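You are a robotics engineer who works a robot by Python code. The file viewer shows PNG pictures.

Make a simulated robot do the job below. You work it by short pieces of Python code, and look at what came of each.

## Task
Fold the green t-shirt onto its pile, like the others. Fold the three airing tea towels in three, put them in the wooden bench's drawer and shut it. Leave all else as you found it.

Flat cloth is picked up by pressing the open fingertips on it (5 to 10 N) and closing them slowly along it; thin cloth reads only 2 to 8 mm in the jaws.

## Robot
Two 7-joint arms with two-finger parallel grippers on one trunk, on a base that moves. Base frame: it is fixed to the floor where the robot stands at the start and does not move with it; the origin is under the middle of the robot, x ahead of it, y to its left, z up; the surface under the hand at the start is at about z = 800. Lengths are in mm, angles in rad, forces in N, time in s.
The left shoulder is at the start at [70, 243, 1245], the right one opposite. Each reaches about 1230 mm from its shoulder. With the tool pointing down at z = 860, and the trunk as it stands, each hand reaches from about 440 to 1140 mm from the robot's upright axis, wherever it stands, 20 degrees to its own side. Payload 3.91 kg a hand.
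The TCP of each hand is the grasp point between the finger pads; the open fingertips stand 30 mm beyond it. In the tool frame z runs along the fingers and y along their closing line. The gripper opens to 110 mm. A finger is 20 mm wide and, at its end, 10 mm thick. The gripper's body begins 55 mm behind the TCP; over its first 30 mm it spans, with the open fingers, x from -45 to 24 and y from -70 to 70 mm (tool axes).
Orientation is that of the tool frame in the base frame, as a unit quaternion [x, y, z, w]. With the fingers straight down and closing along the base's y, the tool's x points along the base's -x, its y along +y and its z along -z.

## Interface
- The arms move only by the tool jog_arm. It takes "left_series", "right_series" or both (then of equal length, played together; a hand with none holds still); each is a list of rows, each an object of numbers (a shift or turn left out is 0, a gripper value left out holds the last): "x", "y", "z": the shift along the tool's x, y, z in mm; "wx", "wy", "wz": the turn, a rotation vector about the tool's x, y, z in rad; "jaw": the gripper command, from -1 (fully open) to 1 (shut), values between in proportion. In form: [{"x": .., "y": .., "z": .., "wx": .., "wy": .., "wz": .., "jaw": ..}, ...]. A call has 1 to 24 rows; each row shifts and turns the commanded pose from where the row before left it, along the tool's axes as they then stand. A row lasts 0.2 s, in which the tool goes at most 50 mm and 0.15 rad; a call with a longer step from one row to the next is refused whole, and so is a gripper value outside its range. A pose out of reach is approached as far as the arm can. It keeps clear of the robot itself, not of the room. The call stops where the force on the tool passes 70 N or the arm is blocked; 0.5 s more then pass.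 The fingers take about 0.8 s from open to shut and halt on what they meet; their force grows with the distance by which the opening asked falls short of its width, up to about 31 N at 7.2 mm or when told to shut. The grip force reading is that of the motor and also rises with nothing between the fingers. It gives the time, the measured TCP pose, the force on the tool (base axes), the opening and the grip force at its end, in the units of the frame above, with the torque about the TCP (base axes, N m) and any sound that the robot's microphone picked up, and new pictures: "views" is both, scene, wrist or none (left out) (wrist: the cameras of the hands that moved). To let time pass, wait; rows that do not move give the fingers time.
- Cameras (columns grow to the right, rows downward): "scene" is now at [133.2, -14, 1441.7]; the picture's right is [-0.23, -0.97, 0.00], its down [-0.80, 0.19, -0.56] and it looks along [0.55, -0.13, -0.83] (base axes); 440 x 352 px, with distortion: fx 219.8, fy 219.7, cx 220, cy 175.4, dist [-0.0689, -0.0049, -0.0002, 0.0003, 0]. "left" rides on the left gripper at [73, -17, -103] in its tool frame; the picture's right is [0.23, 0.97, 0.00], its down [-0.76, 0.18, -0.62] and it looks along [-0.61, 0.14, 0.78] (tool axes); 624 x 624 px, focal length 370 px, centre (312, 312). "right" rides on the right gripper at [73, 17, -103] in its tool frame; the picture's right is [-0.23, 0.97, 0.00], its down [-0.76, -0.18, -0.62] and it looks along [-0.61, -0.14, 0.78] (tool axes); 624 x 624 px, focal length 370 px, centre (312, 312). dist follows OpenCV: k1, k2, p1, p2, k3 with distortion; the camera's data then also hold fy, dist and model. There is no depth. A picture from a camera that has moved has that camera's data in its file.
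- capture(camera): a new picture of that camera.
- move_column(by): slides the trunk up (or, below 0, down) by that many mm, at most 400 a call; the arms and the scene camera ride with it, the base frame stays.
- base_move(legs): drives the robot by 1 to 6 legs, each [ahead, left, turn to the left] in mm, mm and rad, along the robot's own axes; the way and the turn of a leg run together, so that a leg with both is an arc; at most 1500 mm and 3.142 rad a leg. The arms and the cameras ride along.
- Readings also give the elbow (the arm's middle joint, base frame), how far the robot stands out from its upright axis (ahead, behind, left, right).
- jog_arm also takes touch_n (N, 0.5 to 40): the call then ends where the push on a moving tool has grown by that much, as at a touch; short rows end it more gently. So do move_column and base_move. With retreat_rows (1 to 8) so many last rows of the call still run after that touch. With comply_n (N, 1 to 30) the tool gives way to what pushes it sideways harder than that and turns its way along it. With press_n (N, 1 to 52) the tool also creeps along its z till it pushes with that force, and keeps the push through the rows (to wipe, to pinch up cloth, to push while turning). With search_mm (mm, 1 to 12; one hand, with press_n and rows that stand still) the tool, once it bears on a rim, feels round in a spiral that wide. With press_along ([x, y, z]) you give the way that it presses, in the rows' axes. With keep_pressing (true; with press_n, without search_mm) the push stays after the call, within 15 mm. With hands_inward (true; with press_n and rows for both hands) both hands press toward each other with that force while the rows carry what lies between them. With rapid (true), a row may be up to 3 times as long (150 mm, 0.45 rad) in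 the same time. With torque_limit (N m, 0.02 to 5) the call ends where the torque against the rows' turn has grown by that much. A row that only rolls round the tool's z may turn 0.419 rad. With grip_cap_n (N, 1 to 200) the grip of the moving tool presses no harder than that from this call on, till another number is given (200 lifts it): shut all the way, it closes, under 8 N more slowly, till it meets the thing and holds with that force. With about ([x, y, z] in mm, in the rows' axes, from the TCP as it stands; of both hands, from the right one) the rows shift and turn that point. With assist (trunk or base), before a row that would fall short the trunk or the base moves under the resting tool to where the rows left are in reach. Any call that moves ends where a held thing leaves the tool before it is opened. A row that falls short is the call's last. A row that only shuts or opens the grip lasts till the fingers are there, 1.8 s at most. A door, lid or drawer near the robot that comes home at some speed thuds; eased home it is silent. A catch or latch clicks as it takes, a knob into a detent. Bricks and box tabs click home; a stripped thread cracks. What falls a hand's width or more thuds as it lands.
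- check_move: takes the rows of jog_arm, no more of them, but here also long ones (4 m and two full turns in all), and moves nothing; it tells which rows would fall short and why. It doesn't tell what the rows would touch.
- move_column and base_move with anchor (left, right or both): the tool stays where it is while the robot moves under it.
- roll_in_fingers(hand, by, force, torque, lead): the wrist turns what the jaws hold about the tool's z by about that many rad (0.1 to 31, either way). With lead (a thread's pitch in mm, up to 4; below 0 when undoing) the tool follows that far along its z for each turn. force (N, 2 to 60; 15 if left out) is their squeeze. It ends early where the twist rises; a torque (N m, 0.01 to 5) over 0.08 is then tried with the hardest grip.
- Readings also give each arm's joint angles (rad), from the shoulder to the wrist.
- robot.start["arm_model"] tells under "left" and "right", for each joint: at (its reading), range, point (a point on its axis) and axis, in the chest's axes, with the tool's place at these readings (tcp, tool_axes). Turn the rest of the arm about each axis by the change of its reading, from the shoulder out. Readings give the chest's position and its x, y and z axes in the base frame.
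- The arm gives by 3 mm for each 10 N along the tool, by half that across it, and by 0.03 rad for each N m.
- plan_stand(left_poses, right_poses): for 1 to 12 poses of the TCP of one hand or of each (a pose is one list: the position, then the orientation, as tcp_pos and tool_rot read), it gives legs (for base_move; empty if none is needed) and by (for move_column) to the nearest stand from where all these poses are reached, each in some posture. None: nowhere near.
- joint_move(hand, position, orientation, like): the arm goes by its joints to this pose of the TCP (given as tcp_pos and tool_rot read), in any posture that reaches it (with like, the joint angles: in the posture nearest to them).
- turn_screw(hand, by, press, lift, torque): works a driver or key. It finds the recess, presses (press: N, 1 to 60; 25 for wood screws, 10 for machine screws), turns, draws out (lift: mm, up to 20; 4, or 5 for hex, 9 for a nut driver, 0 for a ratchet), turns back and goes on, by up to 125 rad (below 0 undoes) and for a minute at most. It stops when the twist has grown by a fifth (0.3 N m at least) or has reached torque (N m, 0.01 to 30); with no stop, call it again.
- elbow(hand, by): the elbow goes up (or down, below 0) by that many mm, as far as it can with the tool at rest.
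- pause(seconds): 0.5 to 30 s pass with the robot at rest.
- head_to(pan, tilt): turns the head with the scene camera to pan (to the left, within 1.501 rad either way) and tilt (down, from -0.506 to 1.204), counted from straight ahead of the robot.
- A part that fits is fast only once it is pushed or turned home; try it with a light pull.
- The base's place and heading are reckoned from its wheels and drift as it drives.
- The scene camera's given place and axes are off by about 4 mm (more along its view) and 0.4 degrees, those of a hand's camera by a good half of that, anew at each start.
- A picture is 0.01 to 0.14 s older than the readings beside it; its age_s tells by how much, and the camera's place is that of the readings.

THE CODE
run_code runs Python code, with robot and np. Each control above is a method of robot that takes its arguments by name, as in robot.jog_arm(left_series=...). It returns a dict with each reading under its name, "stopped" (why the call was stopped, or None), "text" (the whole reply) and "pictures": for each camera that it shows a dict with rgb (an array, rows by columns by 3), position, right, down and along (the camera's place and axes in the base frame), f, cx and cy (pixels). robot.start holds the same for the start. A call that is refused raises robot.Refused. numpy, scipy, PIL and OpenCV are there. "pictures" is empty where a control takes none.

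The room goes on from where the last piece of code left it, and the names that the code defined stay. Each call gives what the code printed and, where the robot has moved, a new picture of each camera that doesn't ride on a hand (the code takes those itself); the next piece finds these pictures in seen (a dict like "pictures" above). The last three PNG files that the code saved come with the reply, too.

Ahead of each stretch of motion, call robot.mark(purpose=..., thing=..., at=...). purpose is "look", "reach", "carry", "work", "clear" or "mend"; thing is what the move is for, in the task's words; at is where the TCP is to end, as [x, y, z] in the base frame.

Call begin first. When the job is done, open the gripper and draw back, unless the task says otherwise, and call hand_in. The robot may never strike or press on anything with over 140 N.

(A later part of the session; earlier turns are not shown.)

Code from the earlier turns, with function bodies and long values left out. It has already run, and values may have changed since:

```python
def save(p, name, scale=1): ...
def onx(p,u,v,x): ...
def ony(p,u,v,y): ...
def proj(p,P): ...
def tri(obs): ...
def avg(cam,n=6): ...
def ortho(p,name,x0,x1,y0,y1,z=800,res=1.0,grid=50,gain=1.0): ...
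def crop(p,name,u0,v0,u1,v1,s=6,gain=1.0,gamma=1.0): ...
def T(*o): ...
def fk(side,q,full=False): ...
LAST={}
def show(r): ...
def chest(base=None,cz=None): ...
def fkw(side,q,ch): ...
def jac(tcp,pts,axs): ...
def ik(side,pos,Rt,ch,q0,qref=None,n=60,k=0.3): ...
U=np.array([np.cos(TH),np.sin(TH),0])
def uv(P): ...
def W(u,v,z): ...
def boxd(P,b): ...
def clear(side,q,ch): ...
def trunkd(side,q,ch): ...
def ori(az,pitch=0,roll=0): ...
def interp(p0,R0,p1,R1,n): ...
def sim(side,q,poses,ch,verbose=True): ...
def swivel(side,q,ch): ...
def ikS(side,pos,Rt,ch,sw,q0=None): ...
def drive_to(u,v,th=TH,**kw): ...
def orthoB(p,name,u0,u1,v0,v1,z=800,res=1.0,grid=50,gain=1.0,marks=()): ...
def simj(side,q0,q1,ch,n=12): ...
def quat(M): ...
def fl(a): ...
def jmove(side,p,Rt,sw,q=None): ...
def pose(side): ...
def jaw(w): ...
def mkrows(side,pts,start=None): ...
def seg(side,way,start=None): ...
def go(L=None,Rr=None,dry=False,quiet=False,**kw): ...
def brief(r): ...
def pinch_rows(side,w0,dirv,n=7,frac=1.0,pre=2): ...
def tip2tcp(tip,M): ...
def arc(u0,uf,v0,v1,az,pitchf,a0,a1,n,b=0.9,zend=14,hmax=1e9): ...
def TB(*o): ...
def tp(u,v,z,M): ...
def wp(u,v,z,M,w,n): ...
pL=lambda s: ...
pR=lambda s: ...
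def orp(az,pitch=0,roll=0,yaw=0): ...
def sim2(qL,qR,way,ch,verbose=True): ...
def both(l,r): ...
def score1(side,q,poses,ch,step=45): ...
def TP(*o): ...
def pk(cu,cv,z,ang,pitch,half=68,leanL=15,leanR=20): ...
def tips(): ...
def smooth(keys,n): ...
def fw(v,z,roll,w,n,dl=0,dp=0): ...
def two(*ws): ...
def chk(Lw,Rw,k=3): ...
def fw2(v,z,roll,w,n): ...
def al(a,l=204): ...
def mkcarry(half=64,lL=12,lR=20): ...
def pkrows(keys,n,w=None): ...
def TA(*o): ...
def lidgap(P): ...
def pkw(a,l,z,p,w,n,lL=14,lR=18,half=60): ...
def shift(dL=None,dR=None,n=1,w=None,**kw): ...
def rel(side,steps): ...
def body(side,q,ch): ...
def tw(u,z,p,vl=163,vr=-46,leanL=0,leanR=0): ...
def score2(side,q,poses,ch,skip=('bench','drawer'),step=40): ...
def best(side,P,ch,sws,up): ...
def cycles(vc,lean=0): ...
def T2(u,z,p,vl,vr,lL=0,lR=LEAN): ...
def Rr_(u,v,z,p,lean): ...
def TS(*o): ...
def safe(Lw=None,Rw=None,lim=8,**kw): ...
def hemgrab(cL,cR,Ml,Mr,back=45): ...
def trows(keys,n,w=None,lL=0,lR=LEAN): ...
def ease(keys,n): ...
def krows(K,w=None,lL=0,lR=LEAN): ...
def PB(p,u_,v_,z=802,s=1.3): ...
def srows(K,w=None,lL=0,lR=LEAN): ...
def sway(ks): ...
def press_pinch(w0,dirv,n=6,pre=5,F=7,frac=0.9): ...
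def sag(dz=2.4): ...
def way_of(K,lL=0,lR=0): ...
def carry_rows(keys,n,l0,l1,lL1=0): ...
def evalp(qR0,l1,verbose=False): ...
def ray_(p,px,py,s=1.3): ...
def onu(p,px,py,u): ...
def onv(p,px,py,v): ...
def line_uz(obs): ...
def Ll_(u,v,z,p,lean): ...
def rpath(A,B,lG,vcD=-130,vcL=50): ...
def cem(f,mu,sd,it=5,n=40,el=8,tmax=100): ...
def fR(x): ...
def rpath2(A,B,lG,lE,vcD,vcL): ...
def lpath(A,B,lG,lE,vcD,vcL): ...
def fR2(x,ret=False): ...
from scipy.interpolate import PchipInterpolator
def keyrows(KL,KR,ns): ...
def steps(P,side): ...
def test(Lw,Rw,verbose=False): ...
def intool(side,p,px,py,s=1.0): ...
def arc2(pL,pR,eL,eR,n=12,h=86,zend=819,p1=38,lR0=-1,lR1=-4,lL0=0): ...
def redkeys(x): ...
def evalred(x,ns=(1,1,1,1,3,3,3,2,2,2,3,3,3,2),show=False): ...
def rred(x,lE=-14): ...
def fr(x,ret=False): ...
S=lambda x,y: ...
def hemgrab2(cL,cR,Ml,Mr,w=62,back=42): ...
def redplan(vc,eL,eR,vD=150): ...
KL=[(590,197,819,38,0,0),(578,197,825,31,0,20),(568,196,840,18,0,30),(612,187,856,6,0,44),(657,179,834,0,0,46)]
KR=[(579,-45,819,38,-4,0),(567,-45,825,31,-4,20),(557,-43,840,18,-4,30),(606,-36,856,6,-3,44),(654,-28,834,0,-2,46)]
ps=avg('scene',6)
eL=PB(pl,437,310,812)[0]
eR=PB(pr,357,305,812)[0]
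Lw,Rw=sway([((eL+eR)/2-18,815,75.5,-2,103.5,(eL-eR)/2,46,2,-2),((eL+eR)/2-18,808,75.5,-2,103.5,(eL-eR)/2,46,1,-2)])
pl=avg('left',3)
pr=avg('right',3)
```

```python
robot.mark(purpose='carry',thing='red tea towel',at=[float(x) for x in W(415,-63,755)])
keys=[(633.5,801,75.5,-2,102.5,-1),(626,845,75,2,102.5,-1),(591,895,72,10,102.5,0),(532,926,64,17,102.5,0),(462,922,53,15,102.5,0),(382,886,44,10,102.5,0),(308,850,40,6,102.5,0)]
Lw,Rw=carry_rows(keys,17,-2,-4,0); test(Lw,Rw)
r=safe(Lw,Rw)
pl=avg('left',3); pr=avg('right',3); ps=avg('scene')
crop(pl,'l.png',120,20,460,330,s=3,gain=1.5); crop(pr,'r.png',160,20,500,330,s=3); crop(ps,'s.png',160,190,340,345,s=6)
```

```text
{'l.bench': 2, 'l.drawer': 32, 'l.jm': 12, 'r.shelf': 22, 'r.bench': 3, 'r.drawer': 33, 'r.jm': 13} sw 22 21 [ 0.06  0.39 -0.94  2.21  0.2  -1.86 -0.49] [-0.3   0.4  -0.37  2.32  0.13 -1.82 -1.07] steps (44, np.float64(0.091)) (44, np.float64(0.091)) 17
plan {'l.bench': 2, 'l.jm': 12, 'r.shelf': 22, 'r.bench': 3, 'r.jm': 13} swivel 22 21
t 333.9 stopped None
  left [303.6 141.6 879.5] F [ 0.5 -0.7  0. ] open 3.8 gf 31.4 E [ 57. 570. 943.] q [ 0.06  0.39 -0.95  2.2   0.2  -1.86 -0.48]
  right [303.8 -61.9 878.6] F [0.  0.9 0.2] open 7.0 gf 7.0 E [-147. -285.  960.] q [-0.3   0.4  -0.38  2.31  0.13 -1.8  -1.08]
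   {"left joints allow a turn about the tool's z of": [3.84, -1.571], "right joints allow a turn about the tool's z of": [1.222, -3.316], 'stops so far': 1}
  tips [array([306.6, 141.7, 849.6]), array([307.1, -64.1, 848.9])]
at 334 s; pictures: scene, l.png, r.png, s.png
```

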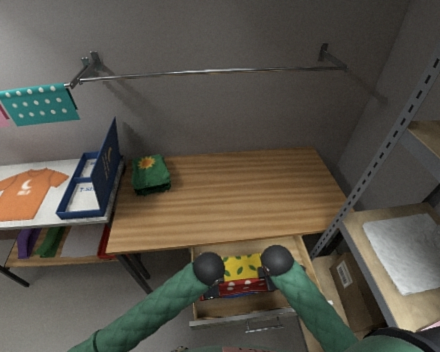

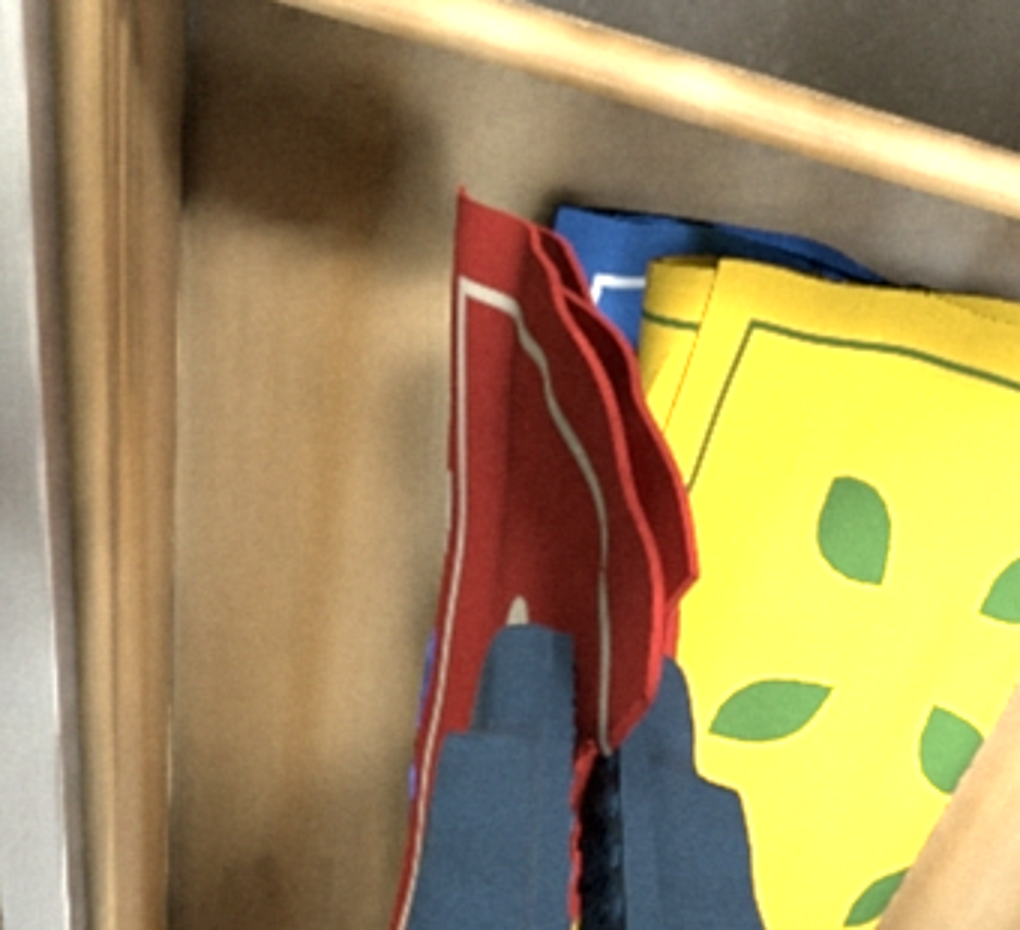

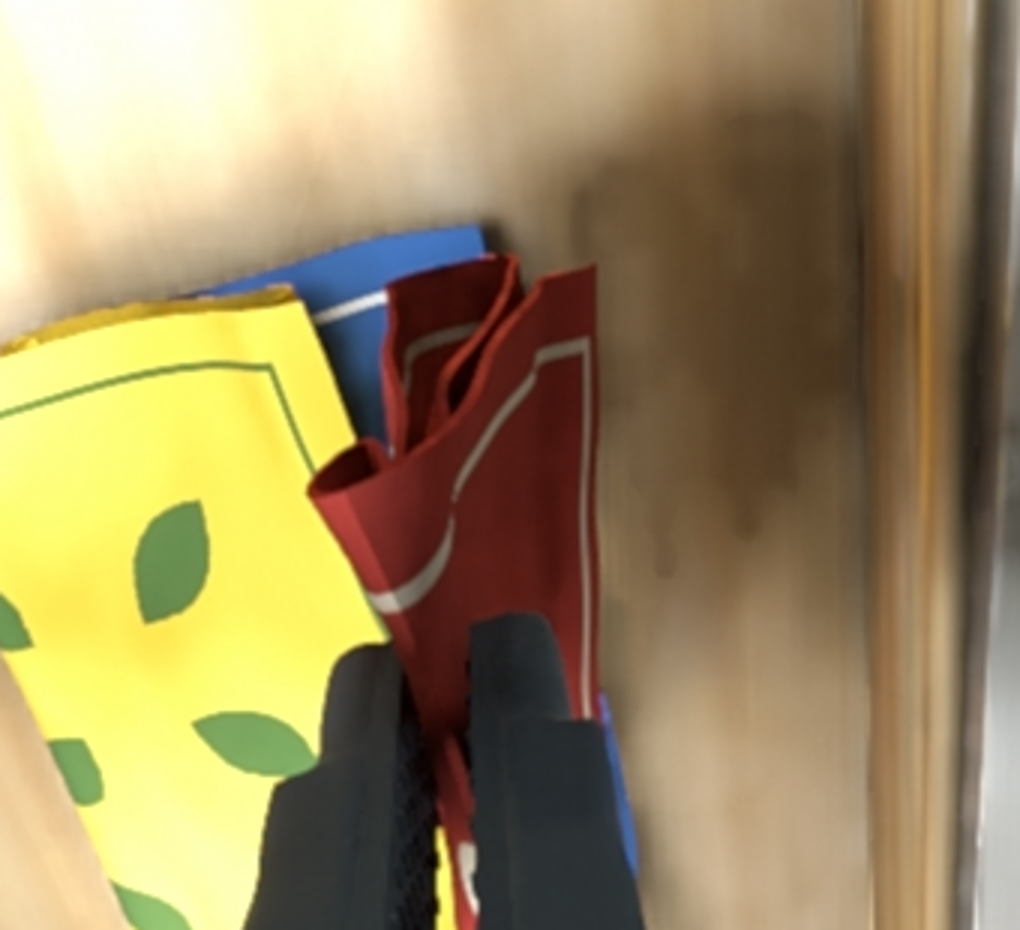

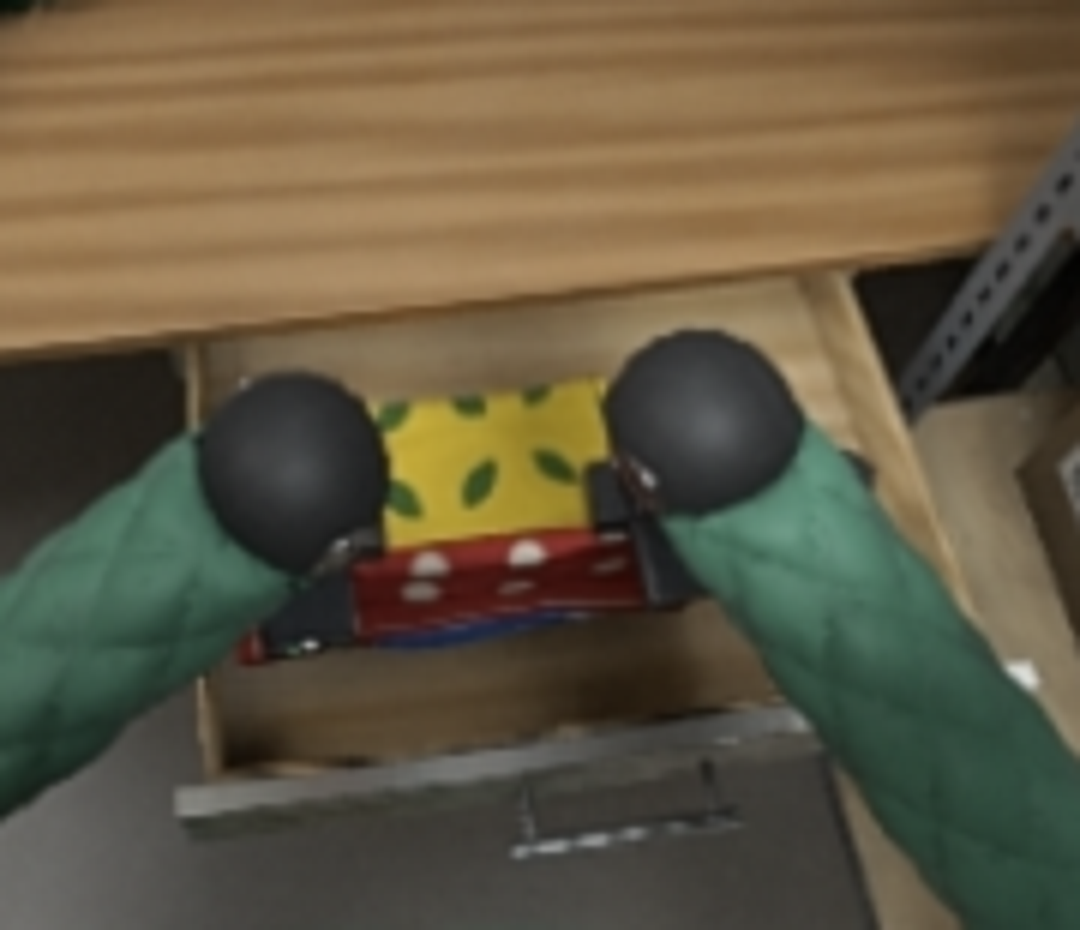

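```python
K=smooth([(308,850,40,6,102.5,0),(331,835,39,7,102.5,0),(366,810,38,8,102.5,0),(398,775,37,9,102.5,0),(419,734,37,11,102.5,0)],10)
Lw,Rw=srows(K,lR=-4); test(Lw,Rw)
r=safe(Lw,Rw)
pl=avg('left',3); pr=avg('right',3); ps=avg('scene')
crop(pl,'l.png',0,20,400,360,s=3,gain=1.5); crop(pr,'r.png',220,20,620,360,s=3); crop(ps,'s.png',160,190,340,345,s=6)
```

```text
{'l.bench': 34, 'l.drawer': -6, 'l.jm': 16, 'r.shelf': 22, 'r.bench': 32, 'r.drawer': -6, 'r.jm': 20} sw 29 22 [ 0.14  0.37 -0.93  1.89  0.17 -1.56 -0.56] [-0.17  0.35 -0.4   1.98  0.1  -1.54 -1.12] steps (17, np.float64(0.018)) (16, np.float64(0.015)) 10
plan {'l.drawer': -6, 'l.jm': 16, 'r.shelf': 22, 'r.drawer': -6, 'r.jm': 20} swivel 29 22
t 336.4 stopped None
  left [414.9 139.3 763.8] F [ 0.1 -0.5  0. ] open 3.8 gf 31.4 E [ 98. 558. 944.] q [ 0.14  0.37 -0.93  1.88  0.17 -1.55 -0.57]
  right [413.2 -63.6 762.6] F [-0.   0.6  0.1] open 7.0 gf 7.0 E [ -79. -261.  939.] q [-0.16  0.35 -0.4   1.97  0.1  -1.53 -1.11]
   {"left joints allow a turn about the tool's z of": [3.665, -1.745], "right joints allow a turn about the tool's z of": [1.222, -3.316], 'stops so far': 1}
  tips [array([420.7, 139.3, 734.4]), array([418.8, -65.8, 733.2])]
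at 336 s; pictures: scene, l.png, r.png, s.png
```

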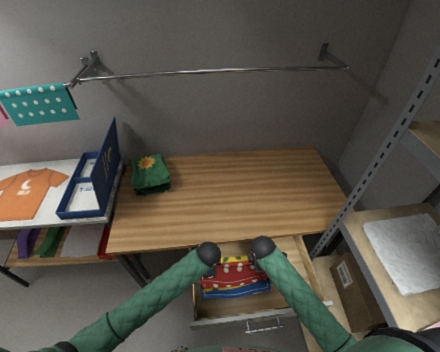

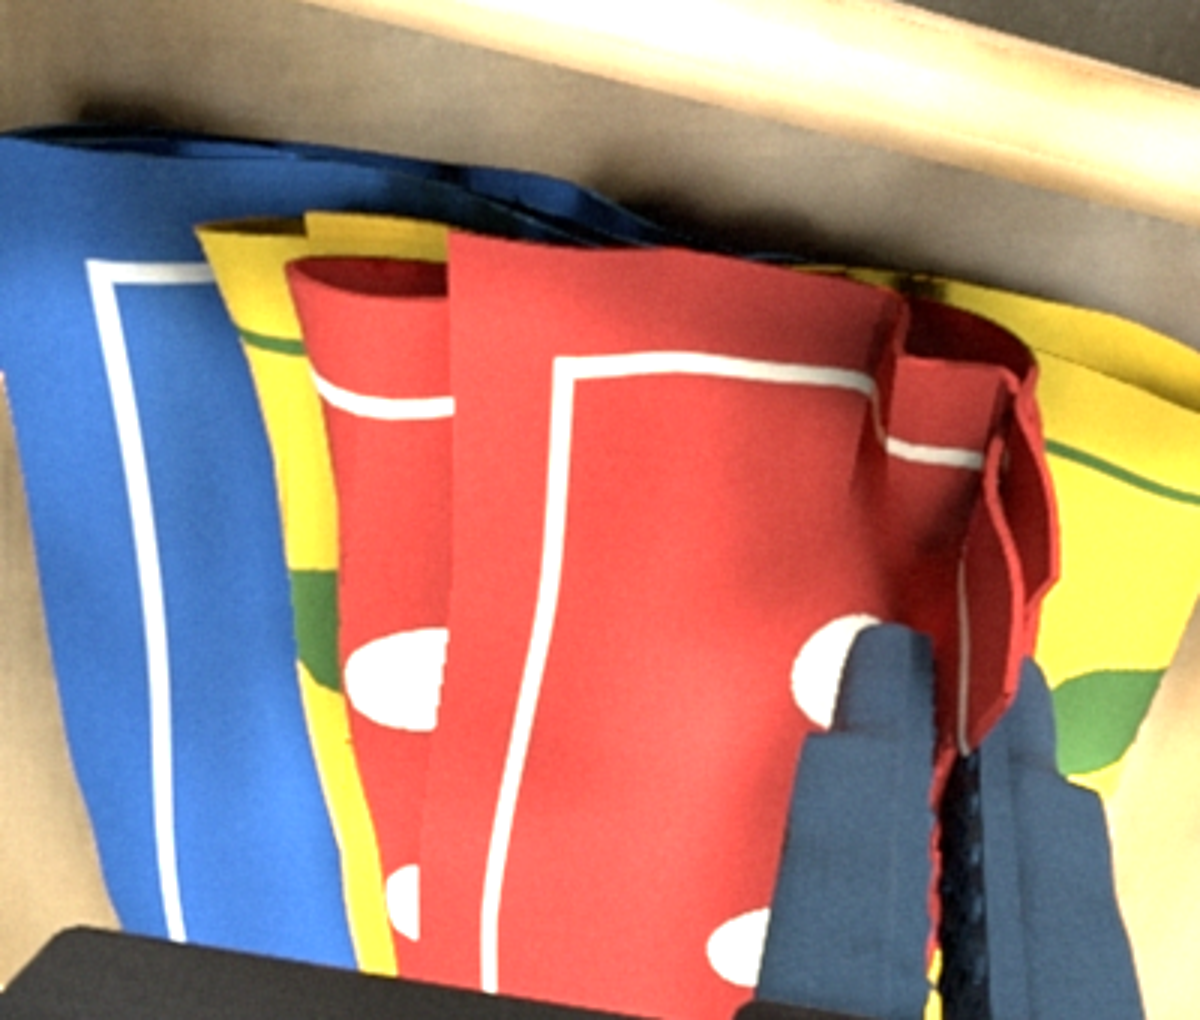

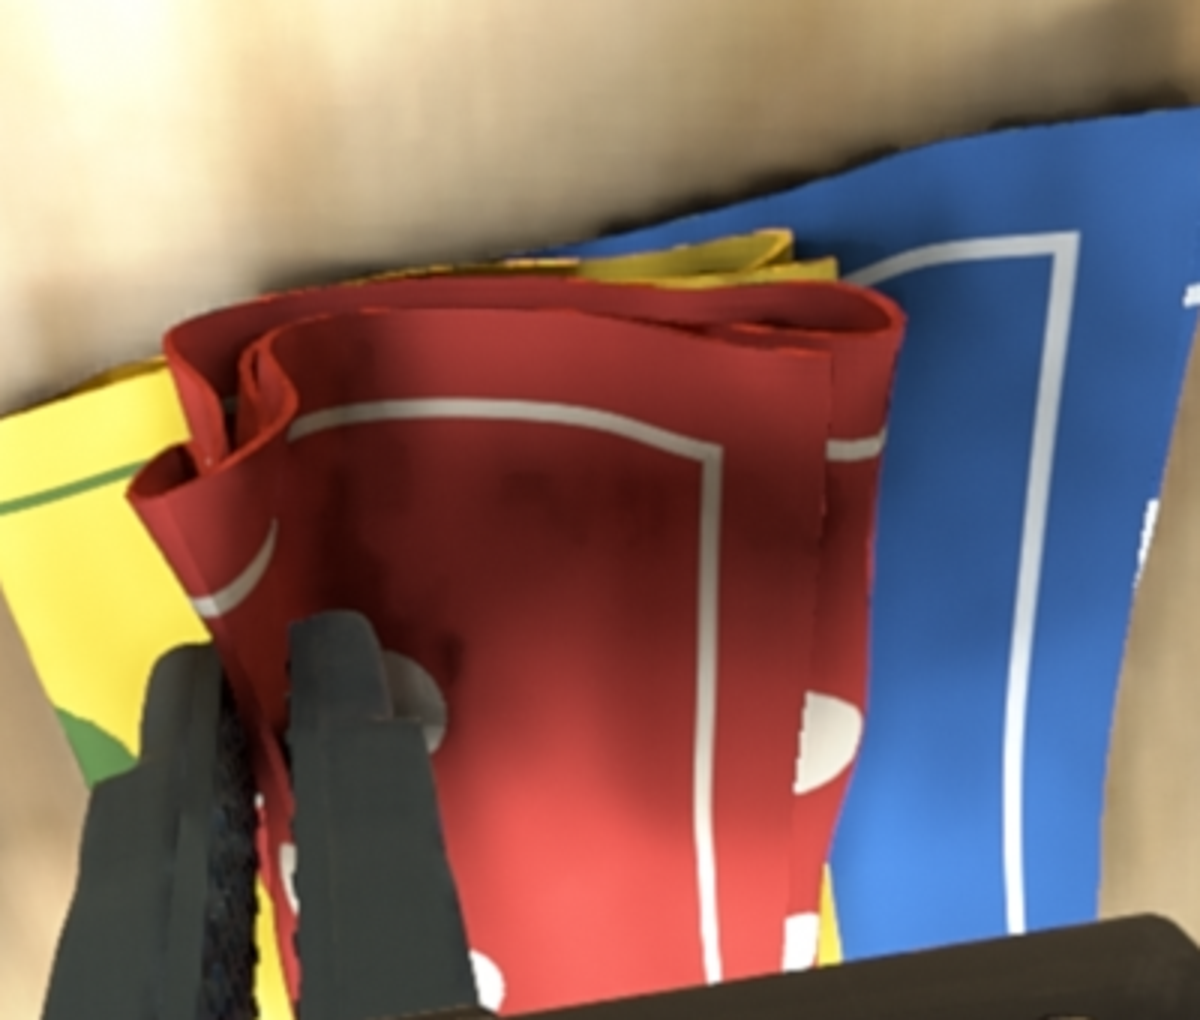

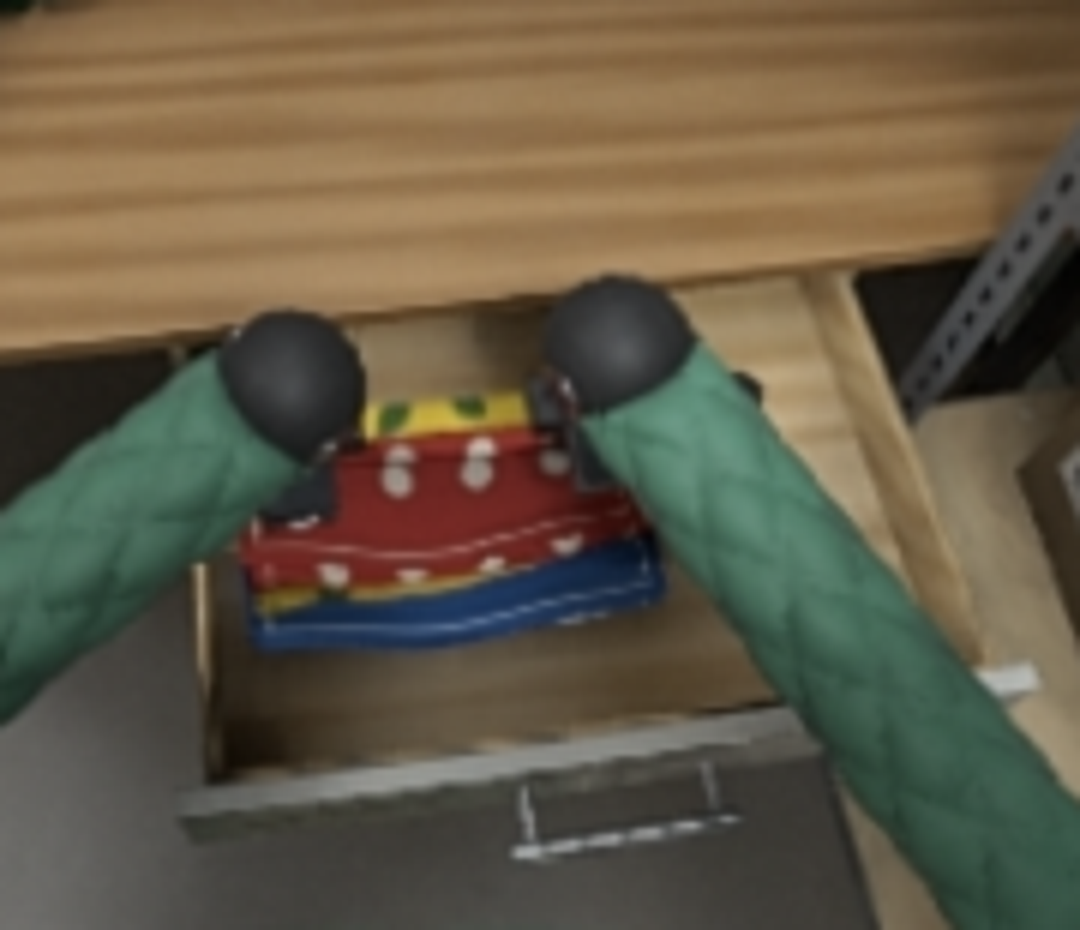

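```python
def barkey(u,pitch,lean,w,off=15,dz=0):
    M=Rr_(0,0,0,pitch,lean)[1]; t=uv(W(u,-38,725+dz)+off*M[:,2]); return (t[0],t[1],t[2],pitch,lean,w)
def shutplan(p0,l0,p1,l1):
    a=barkey(168,p0,l0,32,off=-45); b_=barkey(168,p0,l0,32); c=barkey(457,p1,l1,0)
    KR=[(419,-65.5,734,11,-4,0),(428,-65.5,722,14,-4,0),(441,-65.5,723,16,-4,36),(440,-64,790,17,-4,38),(330,-52,845,18,l0/2-2,36),(a[0]+25,a[1],a[2]+45,p0,l0,32),a,b_,c]
    KL=[(419,139.5,734,11,0,0),(428,139.5,722,14,0,0),(441,139.5,723,16,0,36),(440,142,790,17,0,40),(432,190,860,20,0,46),(425,260,905,24,0,50),(424,275,912,25,0,50),(424,278,913,25,0,50),(424,278,913,25,0,50)]
    return KL,KR
for cfg in((30,0,30,0),(30,8,30,8),(20,0,30,0),(20,-8,30,-8),(45,15,45,15),(25,-5,28,-5),(12,-4,28,-4)):
    KL,KR=shutplan(*cfg); Lw,Rw=keyrows(KL,KR,[2,3,2,4,5,2,3,10]); print(cfg); test(Lw,Rw)
print(LAST['stands out'],LAST['robot x, y, heading'])
```

```text
(30, 0, 30, 0)
{'l.bench': 21, 'l.drawer': -6, 'l.jm': 18, 'r.shelf': -11, 'r.bench': 17, 'r.drawer': -8, 'r.trunk': 11, 'r.jm': 10} sw 43 24 [ 0.1   0.66 -0.79  2.33  0.16 -1.63 -0.56] [-0.19  0.37 -0.46  1.92 -0.03 -1.12 -1.01] steps (39, np.float64(0.028)) (42, np.float64(0.061)) 31
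(30, 8, 30, 8)
{'l.bench': 21, 'l.drawer': -6, 'l.jm': 18, 'r.shelf': -22, 'r.bench': 14, 'r.drawer': -8, 'r.trunk': 28, 'r.jm': 10} sw 43 27 [ 0.1   0.66 -0.79  2.33  0.16 -1.63 -0.56] [-0.2   0.39 -0.42  1.92  0.15 -1.03 -1.11] steps (39, np.float64(0.028)) (42, np.float64(0.065)) 31
(20, 0, 30, 0)
{'l.bench': 21, 'l.drawer': -6, 'l.jm': 18, 'r.shelf': -12, 'r.bench': 17, 'r.drawer': -8, 'r.trunk': 14, 'r.jm': 9} sw 43 22 [ 0.1   0.66 -0.79  2.33  0.16 -1.63 -0.56] [-0.2   0.35 -0.44  1.92 -0.03 -1.12 -1.03] steps (39, np.float64(0.028)) (43, np.float64(0.036)) 31
(20, -8, 30, -8)
{'l.bench': 21, 'l.drawer': -6, 'l.jm': 18, 'r.shelf': -1, 'r.bench': 11, 'r.drawer': -8, 'r.trunk': -12, 'r.jm': 11} sw 43 20 [ 0.1   0.66 -0.79  2.33  0.16 -1.63 -0.56] [-0.17  0.34 -0.5   1.91 -0.2  -1.22 -0.94] steps (39, np.float64(0.028)) (44, np.float64(0.036)) 31
(45, 15, 45, 15)
{'l.bench': 21, 'l.drawer': -6, 'l.jm': 18, 'r.shelf': -22, 'r.bench': 18, 'r.drawer': -14, 'r.trunk': 36, 'r.jm': 12} sw 43 31 [ 0.1   0.66 -0.79  2.33  0.16 -1.63 -0.56] [-0.27  0.44 -0.42  1.89  0.14 -0.65 -1.14] steps (39, np.float64(0.028)) (43, np.float64(0.143)) 31
(25, -5, 28, -5)
{'l.bench': 21, 'l.drawer': -6, 'l.jm': 18, 'r.shelf': -7, 'r.bench': 11, 'r.drawer': -8, 'r.trunk': -9, 'r.jm': 10} sw 43 22 [ 0.1   0.66 -0.79  2.33  0.16 -1.63 -0.56] [-0.17  0.35 -0.48  1.91 -0.11 -1.22 -0.98] steps (39, np.float64(0.028)) (43, np.float64(0.036)) 31
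(12, -4, 28, -4)
{'l.bench': 21, 'l.drawer': -6, 'l.jm': 18, 'r.shelf': 0, 'r.bench': 12, 'r.drawer': -8, 'r.trunk': 23, 'r.jm': 11} sw 43 21 [ 0.1   0.66 -0.79  2.33  0.16 -1.63 -0.56] [-0.18  0.34 -0.46  1.91 -0.09 -1.2  -1.01] steps (39, np.float64(0.028)) (45, np.float64(0.048)) 31
[550.0, 270.0, 500.0, 500.0] [-72.9, 159.3, -0.12]
at 336 s; pictures: none, as the robot has not moved
```

```python
def barkey(side,u,v,pitch,lean,w,off=15):
    M=(Ll_ if side=='left' else Rr_)(0,0,0,pitch,lean)[1]; t=uv(W(u,v,725)+off*M[:,2]); return (t[0],t[1],t[2],pitch,lean,w)
def shutR(v,p0,l0,p1,l1):
    a=barkey('right',168,v,p0,l0,32,off=-45); b_=barkey('right',168,v,p0,l0,32); c=barkey('right',457,v,p1,l1,0)
    KR=[(419,-65.5,734,11,-4,0),(428,-65.5,722,14,-4,0),(441,-65.5,723,16,-4,36),(440,-62,790,17,-4,38),(330,v-15,835,14,l0/2-2,36),(a[0]+25,a[1],a[2]+35,p0,l0,32),a,b_,c]
    KL=[(419,139.5,734,11,0,0),(428,139.5,722,14,0,0),(441,139.5,723,16,0,36),(440,142,790,17,0,40),(432,190,860,20,0,46),(425,260,905,24,0,50),(424,275,912,25,0,50),(424,278,913,25,0,50),(424,278,913,25,0,50)]
    return KL,KR
def shutL(v,p0,l0,p1,l1):
    a=barkey('left',168,v,p0,l0,32,off=-45); b_=barkey('left',168,v,p0,l0,32); c=barkey('left',457,v,p1,l1,0)
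    KL=[(419,139.5,734,11,0,0),(428,139.5,722,14,0,0),(441,139.5,723,16,0,36),(440,138,790,17,0,40),(320,90,835,14,l0/2,36),(a[0]+25,a[1]+10,a[2]+35,p0,l0,32),a,b_,c]
    KR=[(419,-65.5,734,11,-4,0),(428,-65.5,722,14,-4,0),(441,-65.5,723,16,-4,36),(442,-66,790,17,-4,38),(520,-110,880,20,-6,46),(640,-190,920,22,-10,50),(660,-205,925,22,-12,50),(662,-207,925,22,-12,50),(662,-207,925,22,-12,50)]
    return KL,KR
for cfg in((-10,12,-2,28,-2),(-10,15,2,28,2),(-10,8,-4,28,-4),(-5,20,4,28,4)):
    KL,KR=shutR(*cfg); Lw,Rw=keyrows(KL,KR,[2,3,2,4,5,2,3,10]); print('R',cfg); test(Lw,Rw)
for cfg in((-10,15,-15,28,-15),(-10,25,-25,28,-25),(-10,10,-8,28,-8)):
    KL,KR=shutL(*cfg); Lw,Rw=keyrows(KL,KR,[2,3,2,4,5,2,3,10]); print('L',cfg); test(Lw,Rw)
```

```text
R (-10, 12, -2, 28, -2)
{'l.bench': 21, 'l.drawer': -6, 'l.jm': 18, 'r.shelf': 11, 'r.bench': 14, 'r.drawer': -8, 'r.trunk': 6, 'r.jm': 13} sw 43 19 [ 0.1   0.66 -0.79  2.33  0.16 -1.63 -0.56] [-0.17  0.32 -0.49  1.91 -0.09 -1.2  -1.  ] steps (39, np.float64(0.028)) (45, np.float64(0.048)) 31
R (-10, 15, 2, 28, 2)
{'l.bench': 21, 'l.drawer': -6, 'l.jm': 18, 'r.shelf': 2, 'r.bench': 14, 'r.drawer': -8, 'r.trunk': 13, 'r.jm': 12} sw 43 20 [ 0.1   0.66 -0.79  2.33  0.16 -1.63 -0.56] [-0.18  0.32 -0.46  1.91 -0.01 -1.15 -1.05] steps (39, np.float64(0.028)) (45, np.float64(0.039)) 31
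R (-10, 8, -4, 28, -4)
{'l.bench': 21, 'l.drawer': -6, 'l.jm': 18, 'r.shelf': 20, 'r.bench': 12, 'r.drawer': -8, 'r.trunk': 10, 'r.jm': 15} sw 43 18 [ 0.1   0.66 -0.79  2.33  0.16 -1.63 -0.56] [-0.17  0.31 -0.5   1.9  -0.13 -1.22 -0.99] steps (39, np.float64(0.028)) (46, np.float64(0.06)) 31
R (-5, 20, 4, 28, 4)
{'l.bench': 21, 'l.drawer': -6, 'l.jm': 18, 'r.shelf': -1, 'r.bench': 14, 'r.drawer': -8, 'r.trunk': 1, 'r.jm': 12} sw 43 20 [ 0.1   0.66 -0.79  2.33  0.16 -1.63 -0.56] [-0.18  0.33 -0.46  1.91  0.03 -1.13 -1.06] steps (39, np.float64(0.028)) (44, np.float64(0.036)) 31
L (-10, 15, -15, 28, -15)
{'l.bench': 8, 'l.drawer': -8, 'l.trunk': -49, 'l.jm': 31, 'r.shelf': -6, 'r.bench': 18, 'r.drawer': -6, 'r.jm': 33} sw 24 30 [ 0.19  0.23 -1.05  1.7  -0.03 -1.14 -0.48] [ 0.25  0.43 -0.28  1.86  0.18 -1.66 -1.25] steps (45, np.float64(0.047)) (40, np.float64(0.036)) 31
L (-10, 25, -25, 28, -25)
{'l.bench': 1, 'l.drawer': -10, 'l.trunk': -48, 'l.jm': 29, 'r.shelf': -6, 'r.bench': 18, 'r.drawer': -6, 'r.jm': 33} sw 27 30 [ 0.19  0.29 -1.05  1.71  0.09 -0.95 -0.53] [ 0.25  0.43 -0.28  1.86  0.18 -1.66 -1.25] steps (43, np.float64(0.078)) (40, np.float64(0.036)) 31
L (-10, 10, -8, 28, -8)
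{'l.bench': 12, 'l.drawer': -8, 'l.trunk': -50, 'l.jm': 28, 'r.shelf': -6, 'r.bench': 18, 'r.drawer': -6, 'r.jm': 33} sw 23 30 [ 0.21  0.2  -1.07  1.68 -0.1  -1.27 -0.44] [ 0.25  0.43 -0.28  1.86  0.18 -1.66 -1.25] steps (46, np.float64(0.054)) (40, np.float64(0.036)) 31
at 336 s; pictures: none, as the robot has not moved
```

```python
KL=[(419,139.5,734,11,0,0),(428,139.5,722,14,0,0),(441,139.5,723,16,0,36),(440,141,790,17,0,38),(425,146,850,19,0,38)]
KR=[(419,-65.5,734,11,-4,0),(428,-65.5,722,14,-4,0),(441,-65.5,723,16,-4,36),(442,-65,790,17,-4,40),(465,-64,875,21,-5,50)]
Lw,Rw=keyrows(KL,KR,[2,3,2,3]); test(Lw,Rw)
robot.mark(purpose='clear',thing='red tea towel',at=[float(x) for x in Rw[-1][0]])
r=safe(Lw,Rw)
pl=avg('left',3); pr=avg('right',3); ps=avg('scene')
save(pl,'l.png',1.3); save(pr,'r.png',1.3); crop(ps,'s.png',160,190,340,345,s=6)
```

```text
{'l.bench': 21, 'l.drawer': -6, 'l.jm': 30, 'r.shelf': 35, 'r.bench': 18, 'r.drawer': -6, 'r.jm': 32} sw 29 23 [ 0.17  0.4  -0.92  2.11  0.1  -1.7  -0.54] [-0.09  0.36 -0.38  2.18  0.06 -1.66 -1.1 ] steps (39, np.float64(0.028)) (40, np.float64(0.036)) 10
plan {'l.bench': 21, 'l.drawer': -6, 'r.bench': 18, 'r.drawer': -6} swivel 29 23
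t 339.7 stopped None
  left [414.7 146.4 878. ] F [0.4 0.1 0. ] open 35.8 gf 0.1 E [110. 574. 952.] q [ 0.17  0.4  -0.93  2.11  0.09 -1.69 -0.54]
  right [453.5 -61.2 903.3] F [-0.7 -0.5  0.6] open 49.6 gf 0.0 E [ -44. -269.  939.] q [-0.09  0.36 -0.38  2.18  0.06 -1.64 -1.09]
   {"left joints allow a turn about the tool's z of": [3.84, -1.745], "right joints allow a turn about the tool's z of": [1.222, -3.491], 'stops so far': 1}
  tips [array([424.6, 146.5, 849.7]), array([464.3, -63.8, 875.4])]
at 340 s; pictures: scene, l.png, r.png, s.png
```

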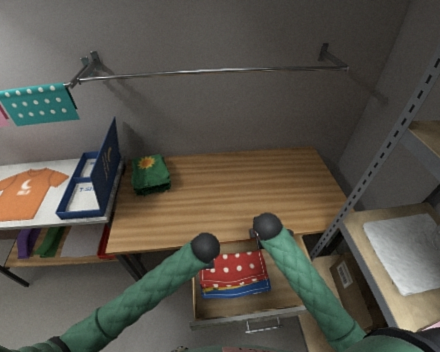

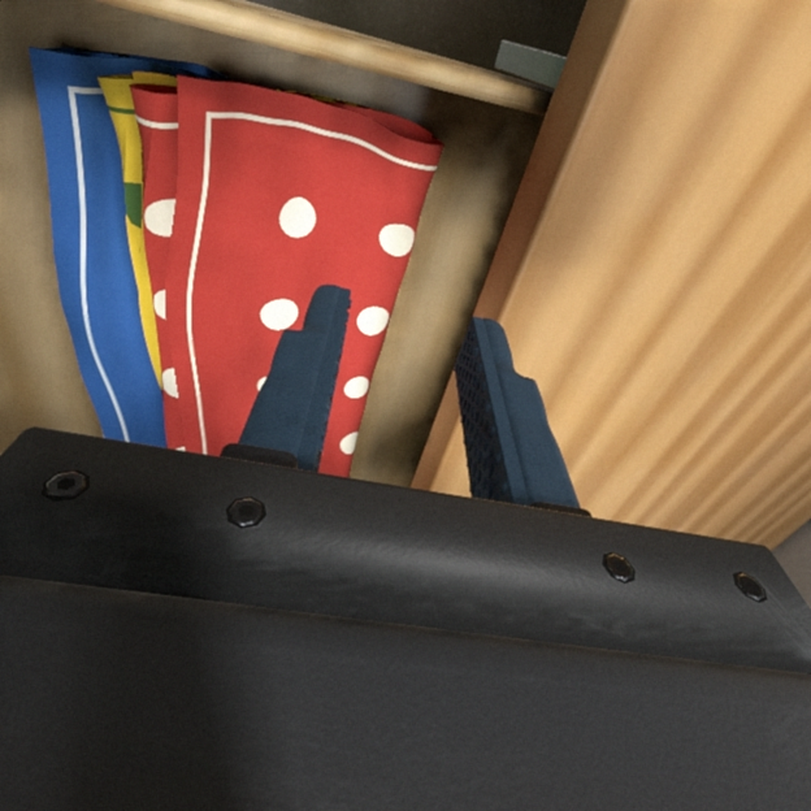

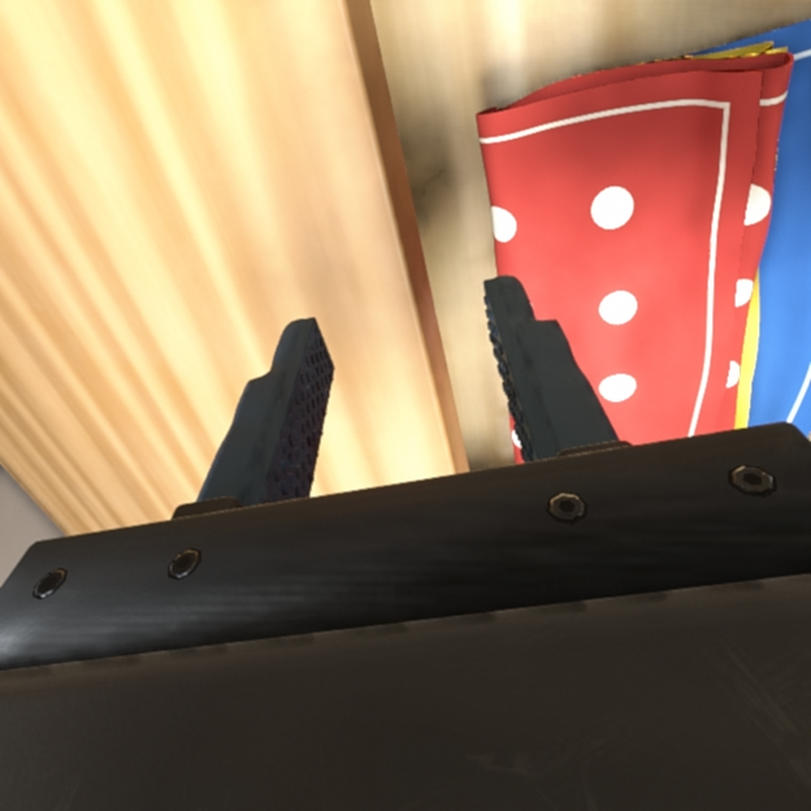

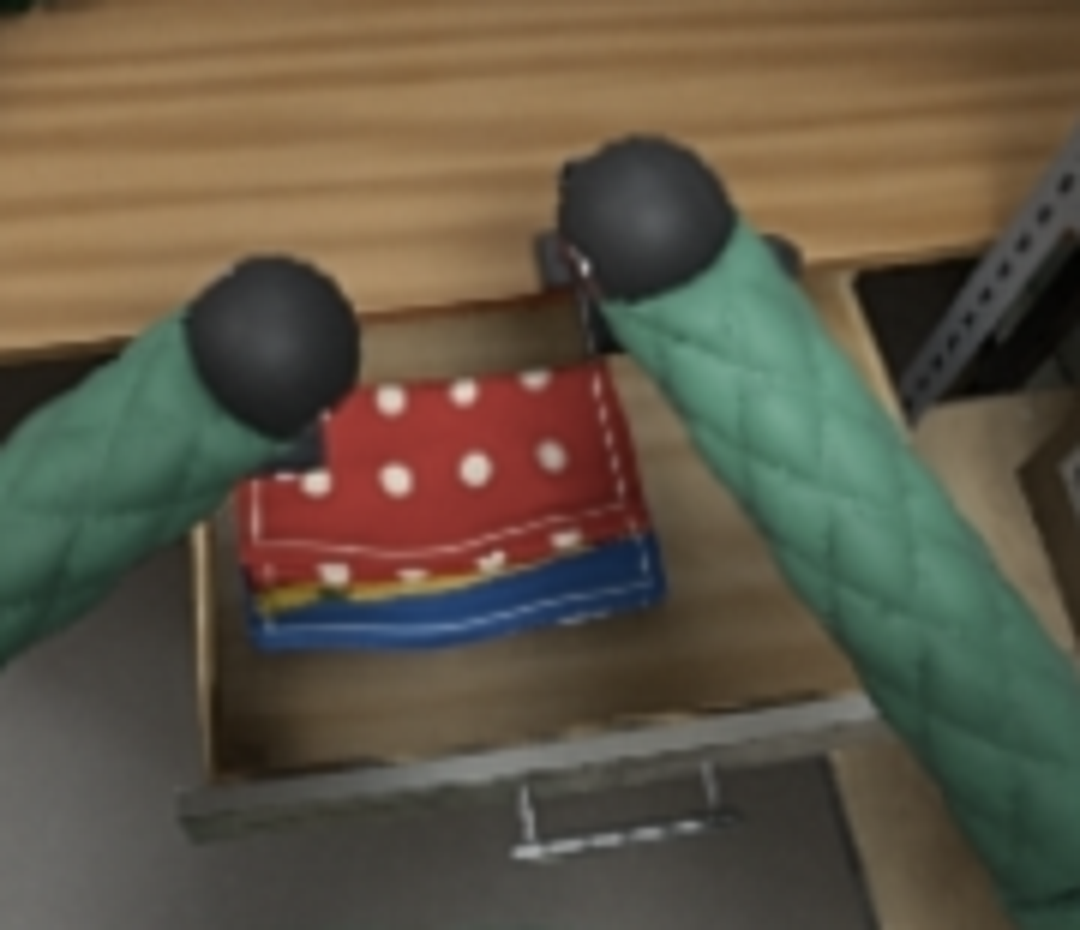

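```python
print('dots',TS((pl,279,314,1.3),(pr,617,388,1.3)))
for z in(715,722): print(z,'red L far',PB(pl,443,146,z),'near',PB(pl,131,87,z),'hem',PB(pl,177,75,z),' R far',PB(pr,476,114,z),'near',PB(pr,794,56,z),'hem',PB(pr,762,72,z))
def lrows(KL,ns):
    t=np.r_[0,np.cumsum(ns)]; X=PchipInterpolator(t,np.array(KL,float))(np.arange(1,t[-1]+1)); return [Ll_(*x[:5])+(float(x[5]),) for x in X]
for v,p0,ln in((150,12,0),(160,15,-6),(170,12,-6),(170,18,-10)):
    KL=[(425,146,850,19,0,38),(300,152,835,15,ln/2,16),(190,v,800,p0,ln,0),(176,v,746,p0,ln,0),(470,v,746,25,ln,0),(487,v,746,25,ln,0)]
    Lw=lrows(KL,[4,4,3,12,2]); Rw=[pose('right')+(None,)]*len(Lw); print(v,p0,ln); test(Lw,Rw)
```

```text
dots (array([410.4,  68.9, 709.9]), np.float64(0.8))
715 red L far [485.4 174.8] near [343.3 173.8] hem [360.6 181.4]  R far [ 478.8 -105.1] near [345.1 -98.5] hem [355.4 -95.3]
722 red L far [482.1 176. ] near [343.9 175. ] hem [360.7 182.4]  R far [ 476.8 -105.6] near [346.4 -99.1] hem [356.4 -96. ]
150 12 0
{'l.bench': 3, 'l.drawer': -6, 'l.trunk': -28, 'l.jm': 24, 'r.shelf': 36, 'r.jm': 32} sw 34 23 [ 0.2   0.41 -0.97  1.87  0.01 -1.41 -0.51] [-0.09  0.36 -0.38  2.19  0.06 -1.65 -1.1 ] steps (33, np.float64(0.028)) (0, np.float64(0.0)) 25
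160 15 -6
{'l.bench': 3, 'l.drawer': -6, 'l.trunk': -22, 'l.jm': 21, 'r.shelf': 36, 'r.jm': 32} sw 36 23 [ 0.18  0.46 -0.94  1.89  0.09 -1.29 -0.54] [-0.09  0.36 -0.38  2.19  0.06 -1.65 -1.1 ] steps (34, np.float64(0.033)) (0, np.float64(0.0)) 25
170 12 -6
{'l.bench': 3, 'l.drawer': -6, 'l.trunk': -13, 'l.jm': 20, 'r.shelf': 36, 'r.jm': 32} sw 37 23 [ 0.17  0.47 -0.93  1.9   0.1  -1.29 -0.55] [-0.09  0.36 -0.38  2.19  0.06 -1.65 -1.1 ] steps (34, np.float64(0.028)) (0, np.float64(0.0)) 25
170 18 -10
{'l.bench': 3, 'l.drawer': -6, 'l.trunk': -28, 'l.jm': 19, 'r.shelf': 36, 'r.jm': 32} sw 39 23 [ 0.17  0.5  -0.93  1.9   0.15 -1.21 -0.55] [-0.09  0.36 -0.38  2.19  0.06 -1.65 -1.1 ] steps (35, np.float64(0.041)) (0, np.float64(0.0)) 25
at 340 s; pictures: none, as the robot has not moved
```

```python
for v,p0,ln in((150,0,0),(180,0,-4),(190,4,-6),(195,0,-10),(195,8,-10)):
    KL=[(425,146,850,19,0,38),(300,(146+v)/2,835,p0+8,ln/2,16),(190,v,800,p0,ln,0),(180,v,748,p0,ln,0),(470,v,746,27,ln,0),(485,v,746,27,ln,0)]
    Lw=lrows(KL,[4,4,3,11,2]); Rw=[pose('right')+(None,)]*len(Lw); print(v,p0,ln); test(Lw,Rw)
    print('   ',robot.check_move(left_series=mkrows('left',Lw))['text'][:300])
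```

```text
150 0 0
{'l.bench': 2, 'l.drawer': -6, 'l.trunk': 3, 'l.jm': 18, 'r.shelf': 36, 'r.jm': 32} sw 32 23 [ 0.17  0.4  -0.96  1.87 -0.04 -1.39 -0.51] [-0.09  0.36 -0.38  2.19  0.06 -1.65 -1.1 ] steps (35, np.float64(0.064)) (0, np.float64(0.0)) 24
    every row is in reach
180 0 -4
{'l.bench': 2, 'l.drawer': -6, 'l.trunk': 18, 'l.jm': 22, 'r.shelf': 36, 'r.jm': 32} sw 35 23 [ 0.13  0.46 -0.9   1.91  0.03 -1.3  -0.56] [-0.09  0.36 -0.38  2.19  0.06 -1.65 -1.1 ] steps (35, np.float64(0.064)) (0, np.float64(0.0)) 24
    every row is in reach
190 4 -6
{'l.bench': 2, 'l.drawer': -6, 'l.trunk': 16, 'l.jm': 20, 'r.shelf': 36, 'r.jm': 32} sw 37 23 [ 0.13  0.49 -0.9   1.92  0.06 -1.25 -0.56] [-0.09  0.36 -0.38  2.19  0.06 -1.65 -1.1 ] steps (35, np.float64(0.055)) (0, np.float64(0.0)) 24
    every row is in reach
195 0 -10
{'l.bench': 2, 'l.drawer': -6, 'l.trunk': 33, 'l.jm': 20, 'r.shelf': 36, 'r.jm': 32} sw 37 23 [ 0.09  0.51 -0.85  1.93  0.12 -1.18 -0.62] [-0.09  0.36 -0.38  2.19  0.06 -1.65 -1.1 ] steps (35, np.float64(0.064)) (0, np.float64(0.0)) 24
    every row is in reach
195 8 -10
{'l.bench': 2, 'l.drawer': -6, 'l.trunk': 13, 'l.jm': 18, 'r.shelf': 36, 'r.jm': 32} sw 40 23 [ 0.13  0.53 -0.89  1.93  0.13 -1.17 -0.58] [-0.09  0.36 -0.38  2.19  0.06 -1.65 -1.1 ] steps (35, np.float64(0.055)) (0, np.float64(0.0)) 24
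    every row is in reach
at 340 s; pictures: scene
```

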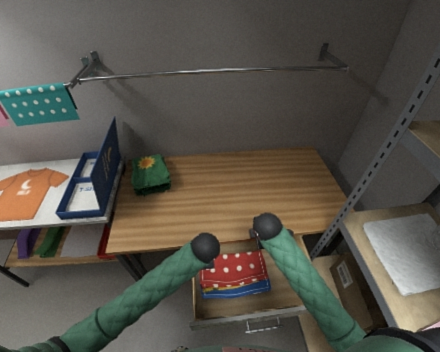

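```python
v=182; ln=-8
KL=[(425,146,850,19,0,38),(300,164,835,9,-4,16),(188,v,803,0,ln,0),(177,v,748,0,ln,0)]
Lw=lrows(KL,[4,4,4])
robot.mark(purpose='reach',thing="wooden bench's drawer",at=[float(x) for x in Lw[-1][0]])
r=safe(Lw,None)
pl=avg('left',3); ps=avg('scene',3)
save(pl,'l.png',1.3); crop(ps,'s.png',130,190,340,352,s=5)
```

```text
plan {'l.drawer': -6, 'l.jm': 21} swivel 18 23
t 342.5 stopped None
  left [176.3 185.5 778.2] F [0.3 0.3 0.1] open 0.0 gf 24.0 E [-63. 655. 979.] q [-0.19  0.56 -0.95  2.19  0.21 -1.49 -0.48]
  right [453.5 -60.7 903.6] F [-0.6 -0.4  0.5] open 49.6 gf 0.0 E [ -43. -268.  938.] q [-0.09  0.36 -0.38  2.18  0.06 -1.64 -1.09]
   {"left joints allow a turn about the tool's z of": [3.84, -1.745], 'stops so far': 1}
  tips [array([176.3, 181.2, 748.5]), array([464.3, -63.4, 875.7])]
at 342 s; pictures: scene, l.png, s.png
```

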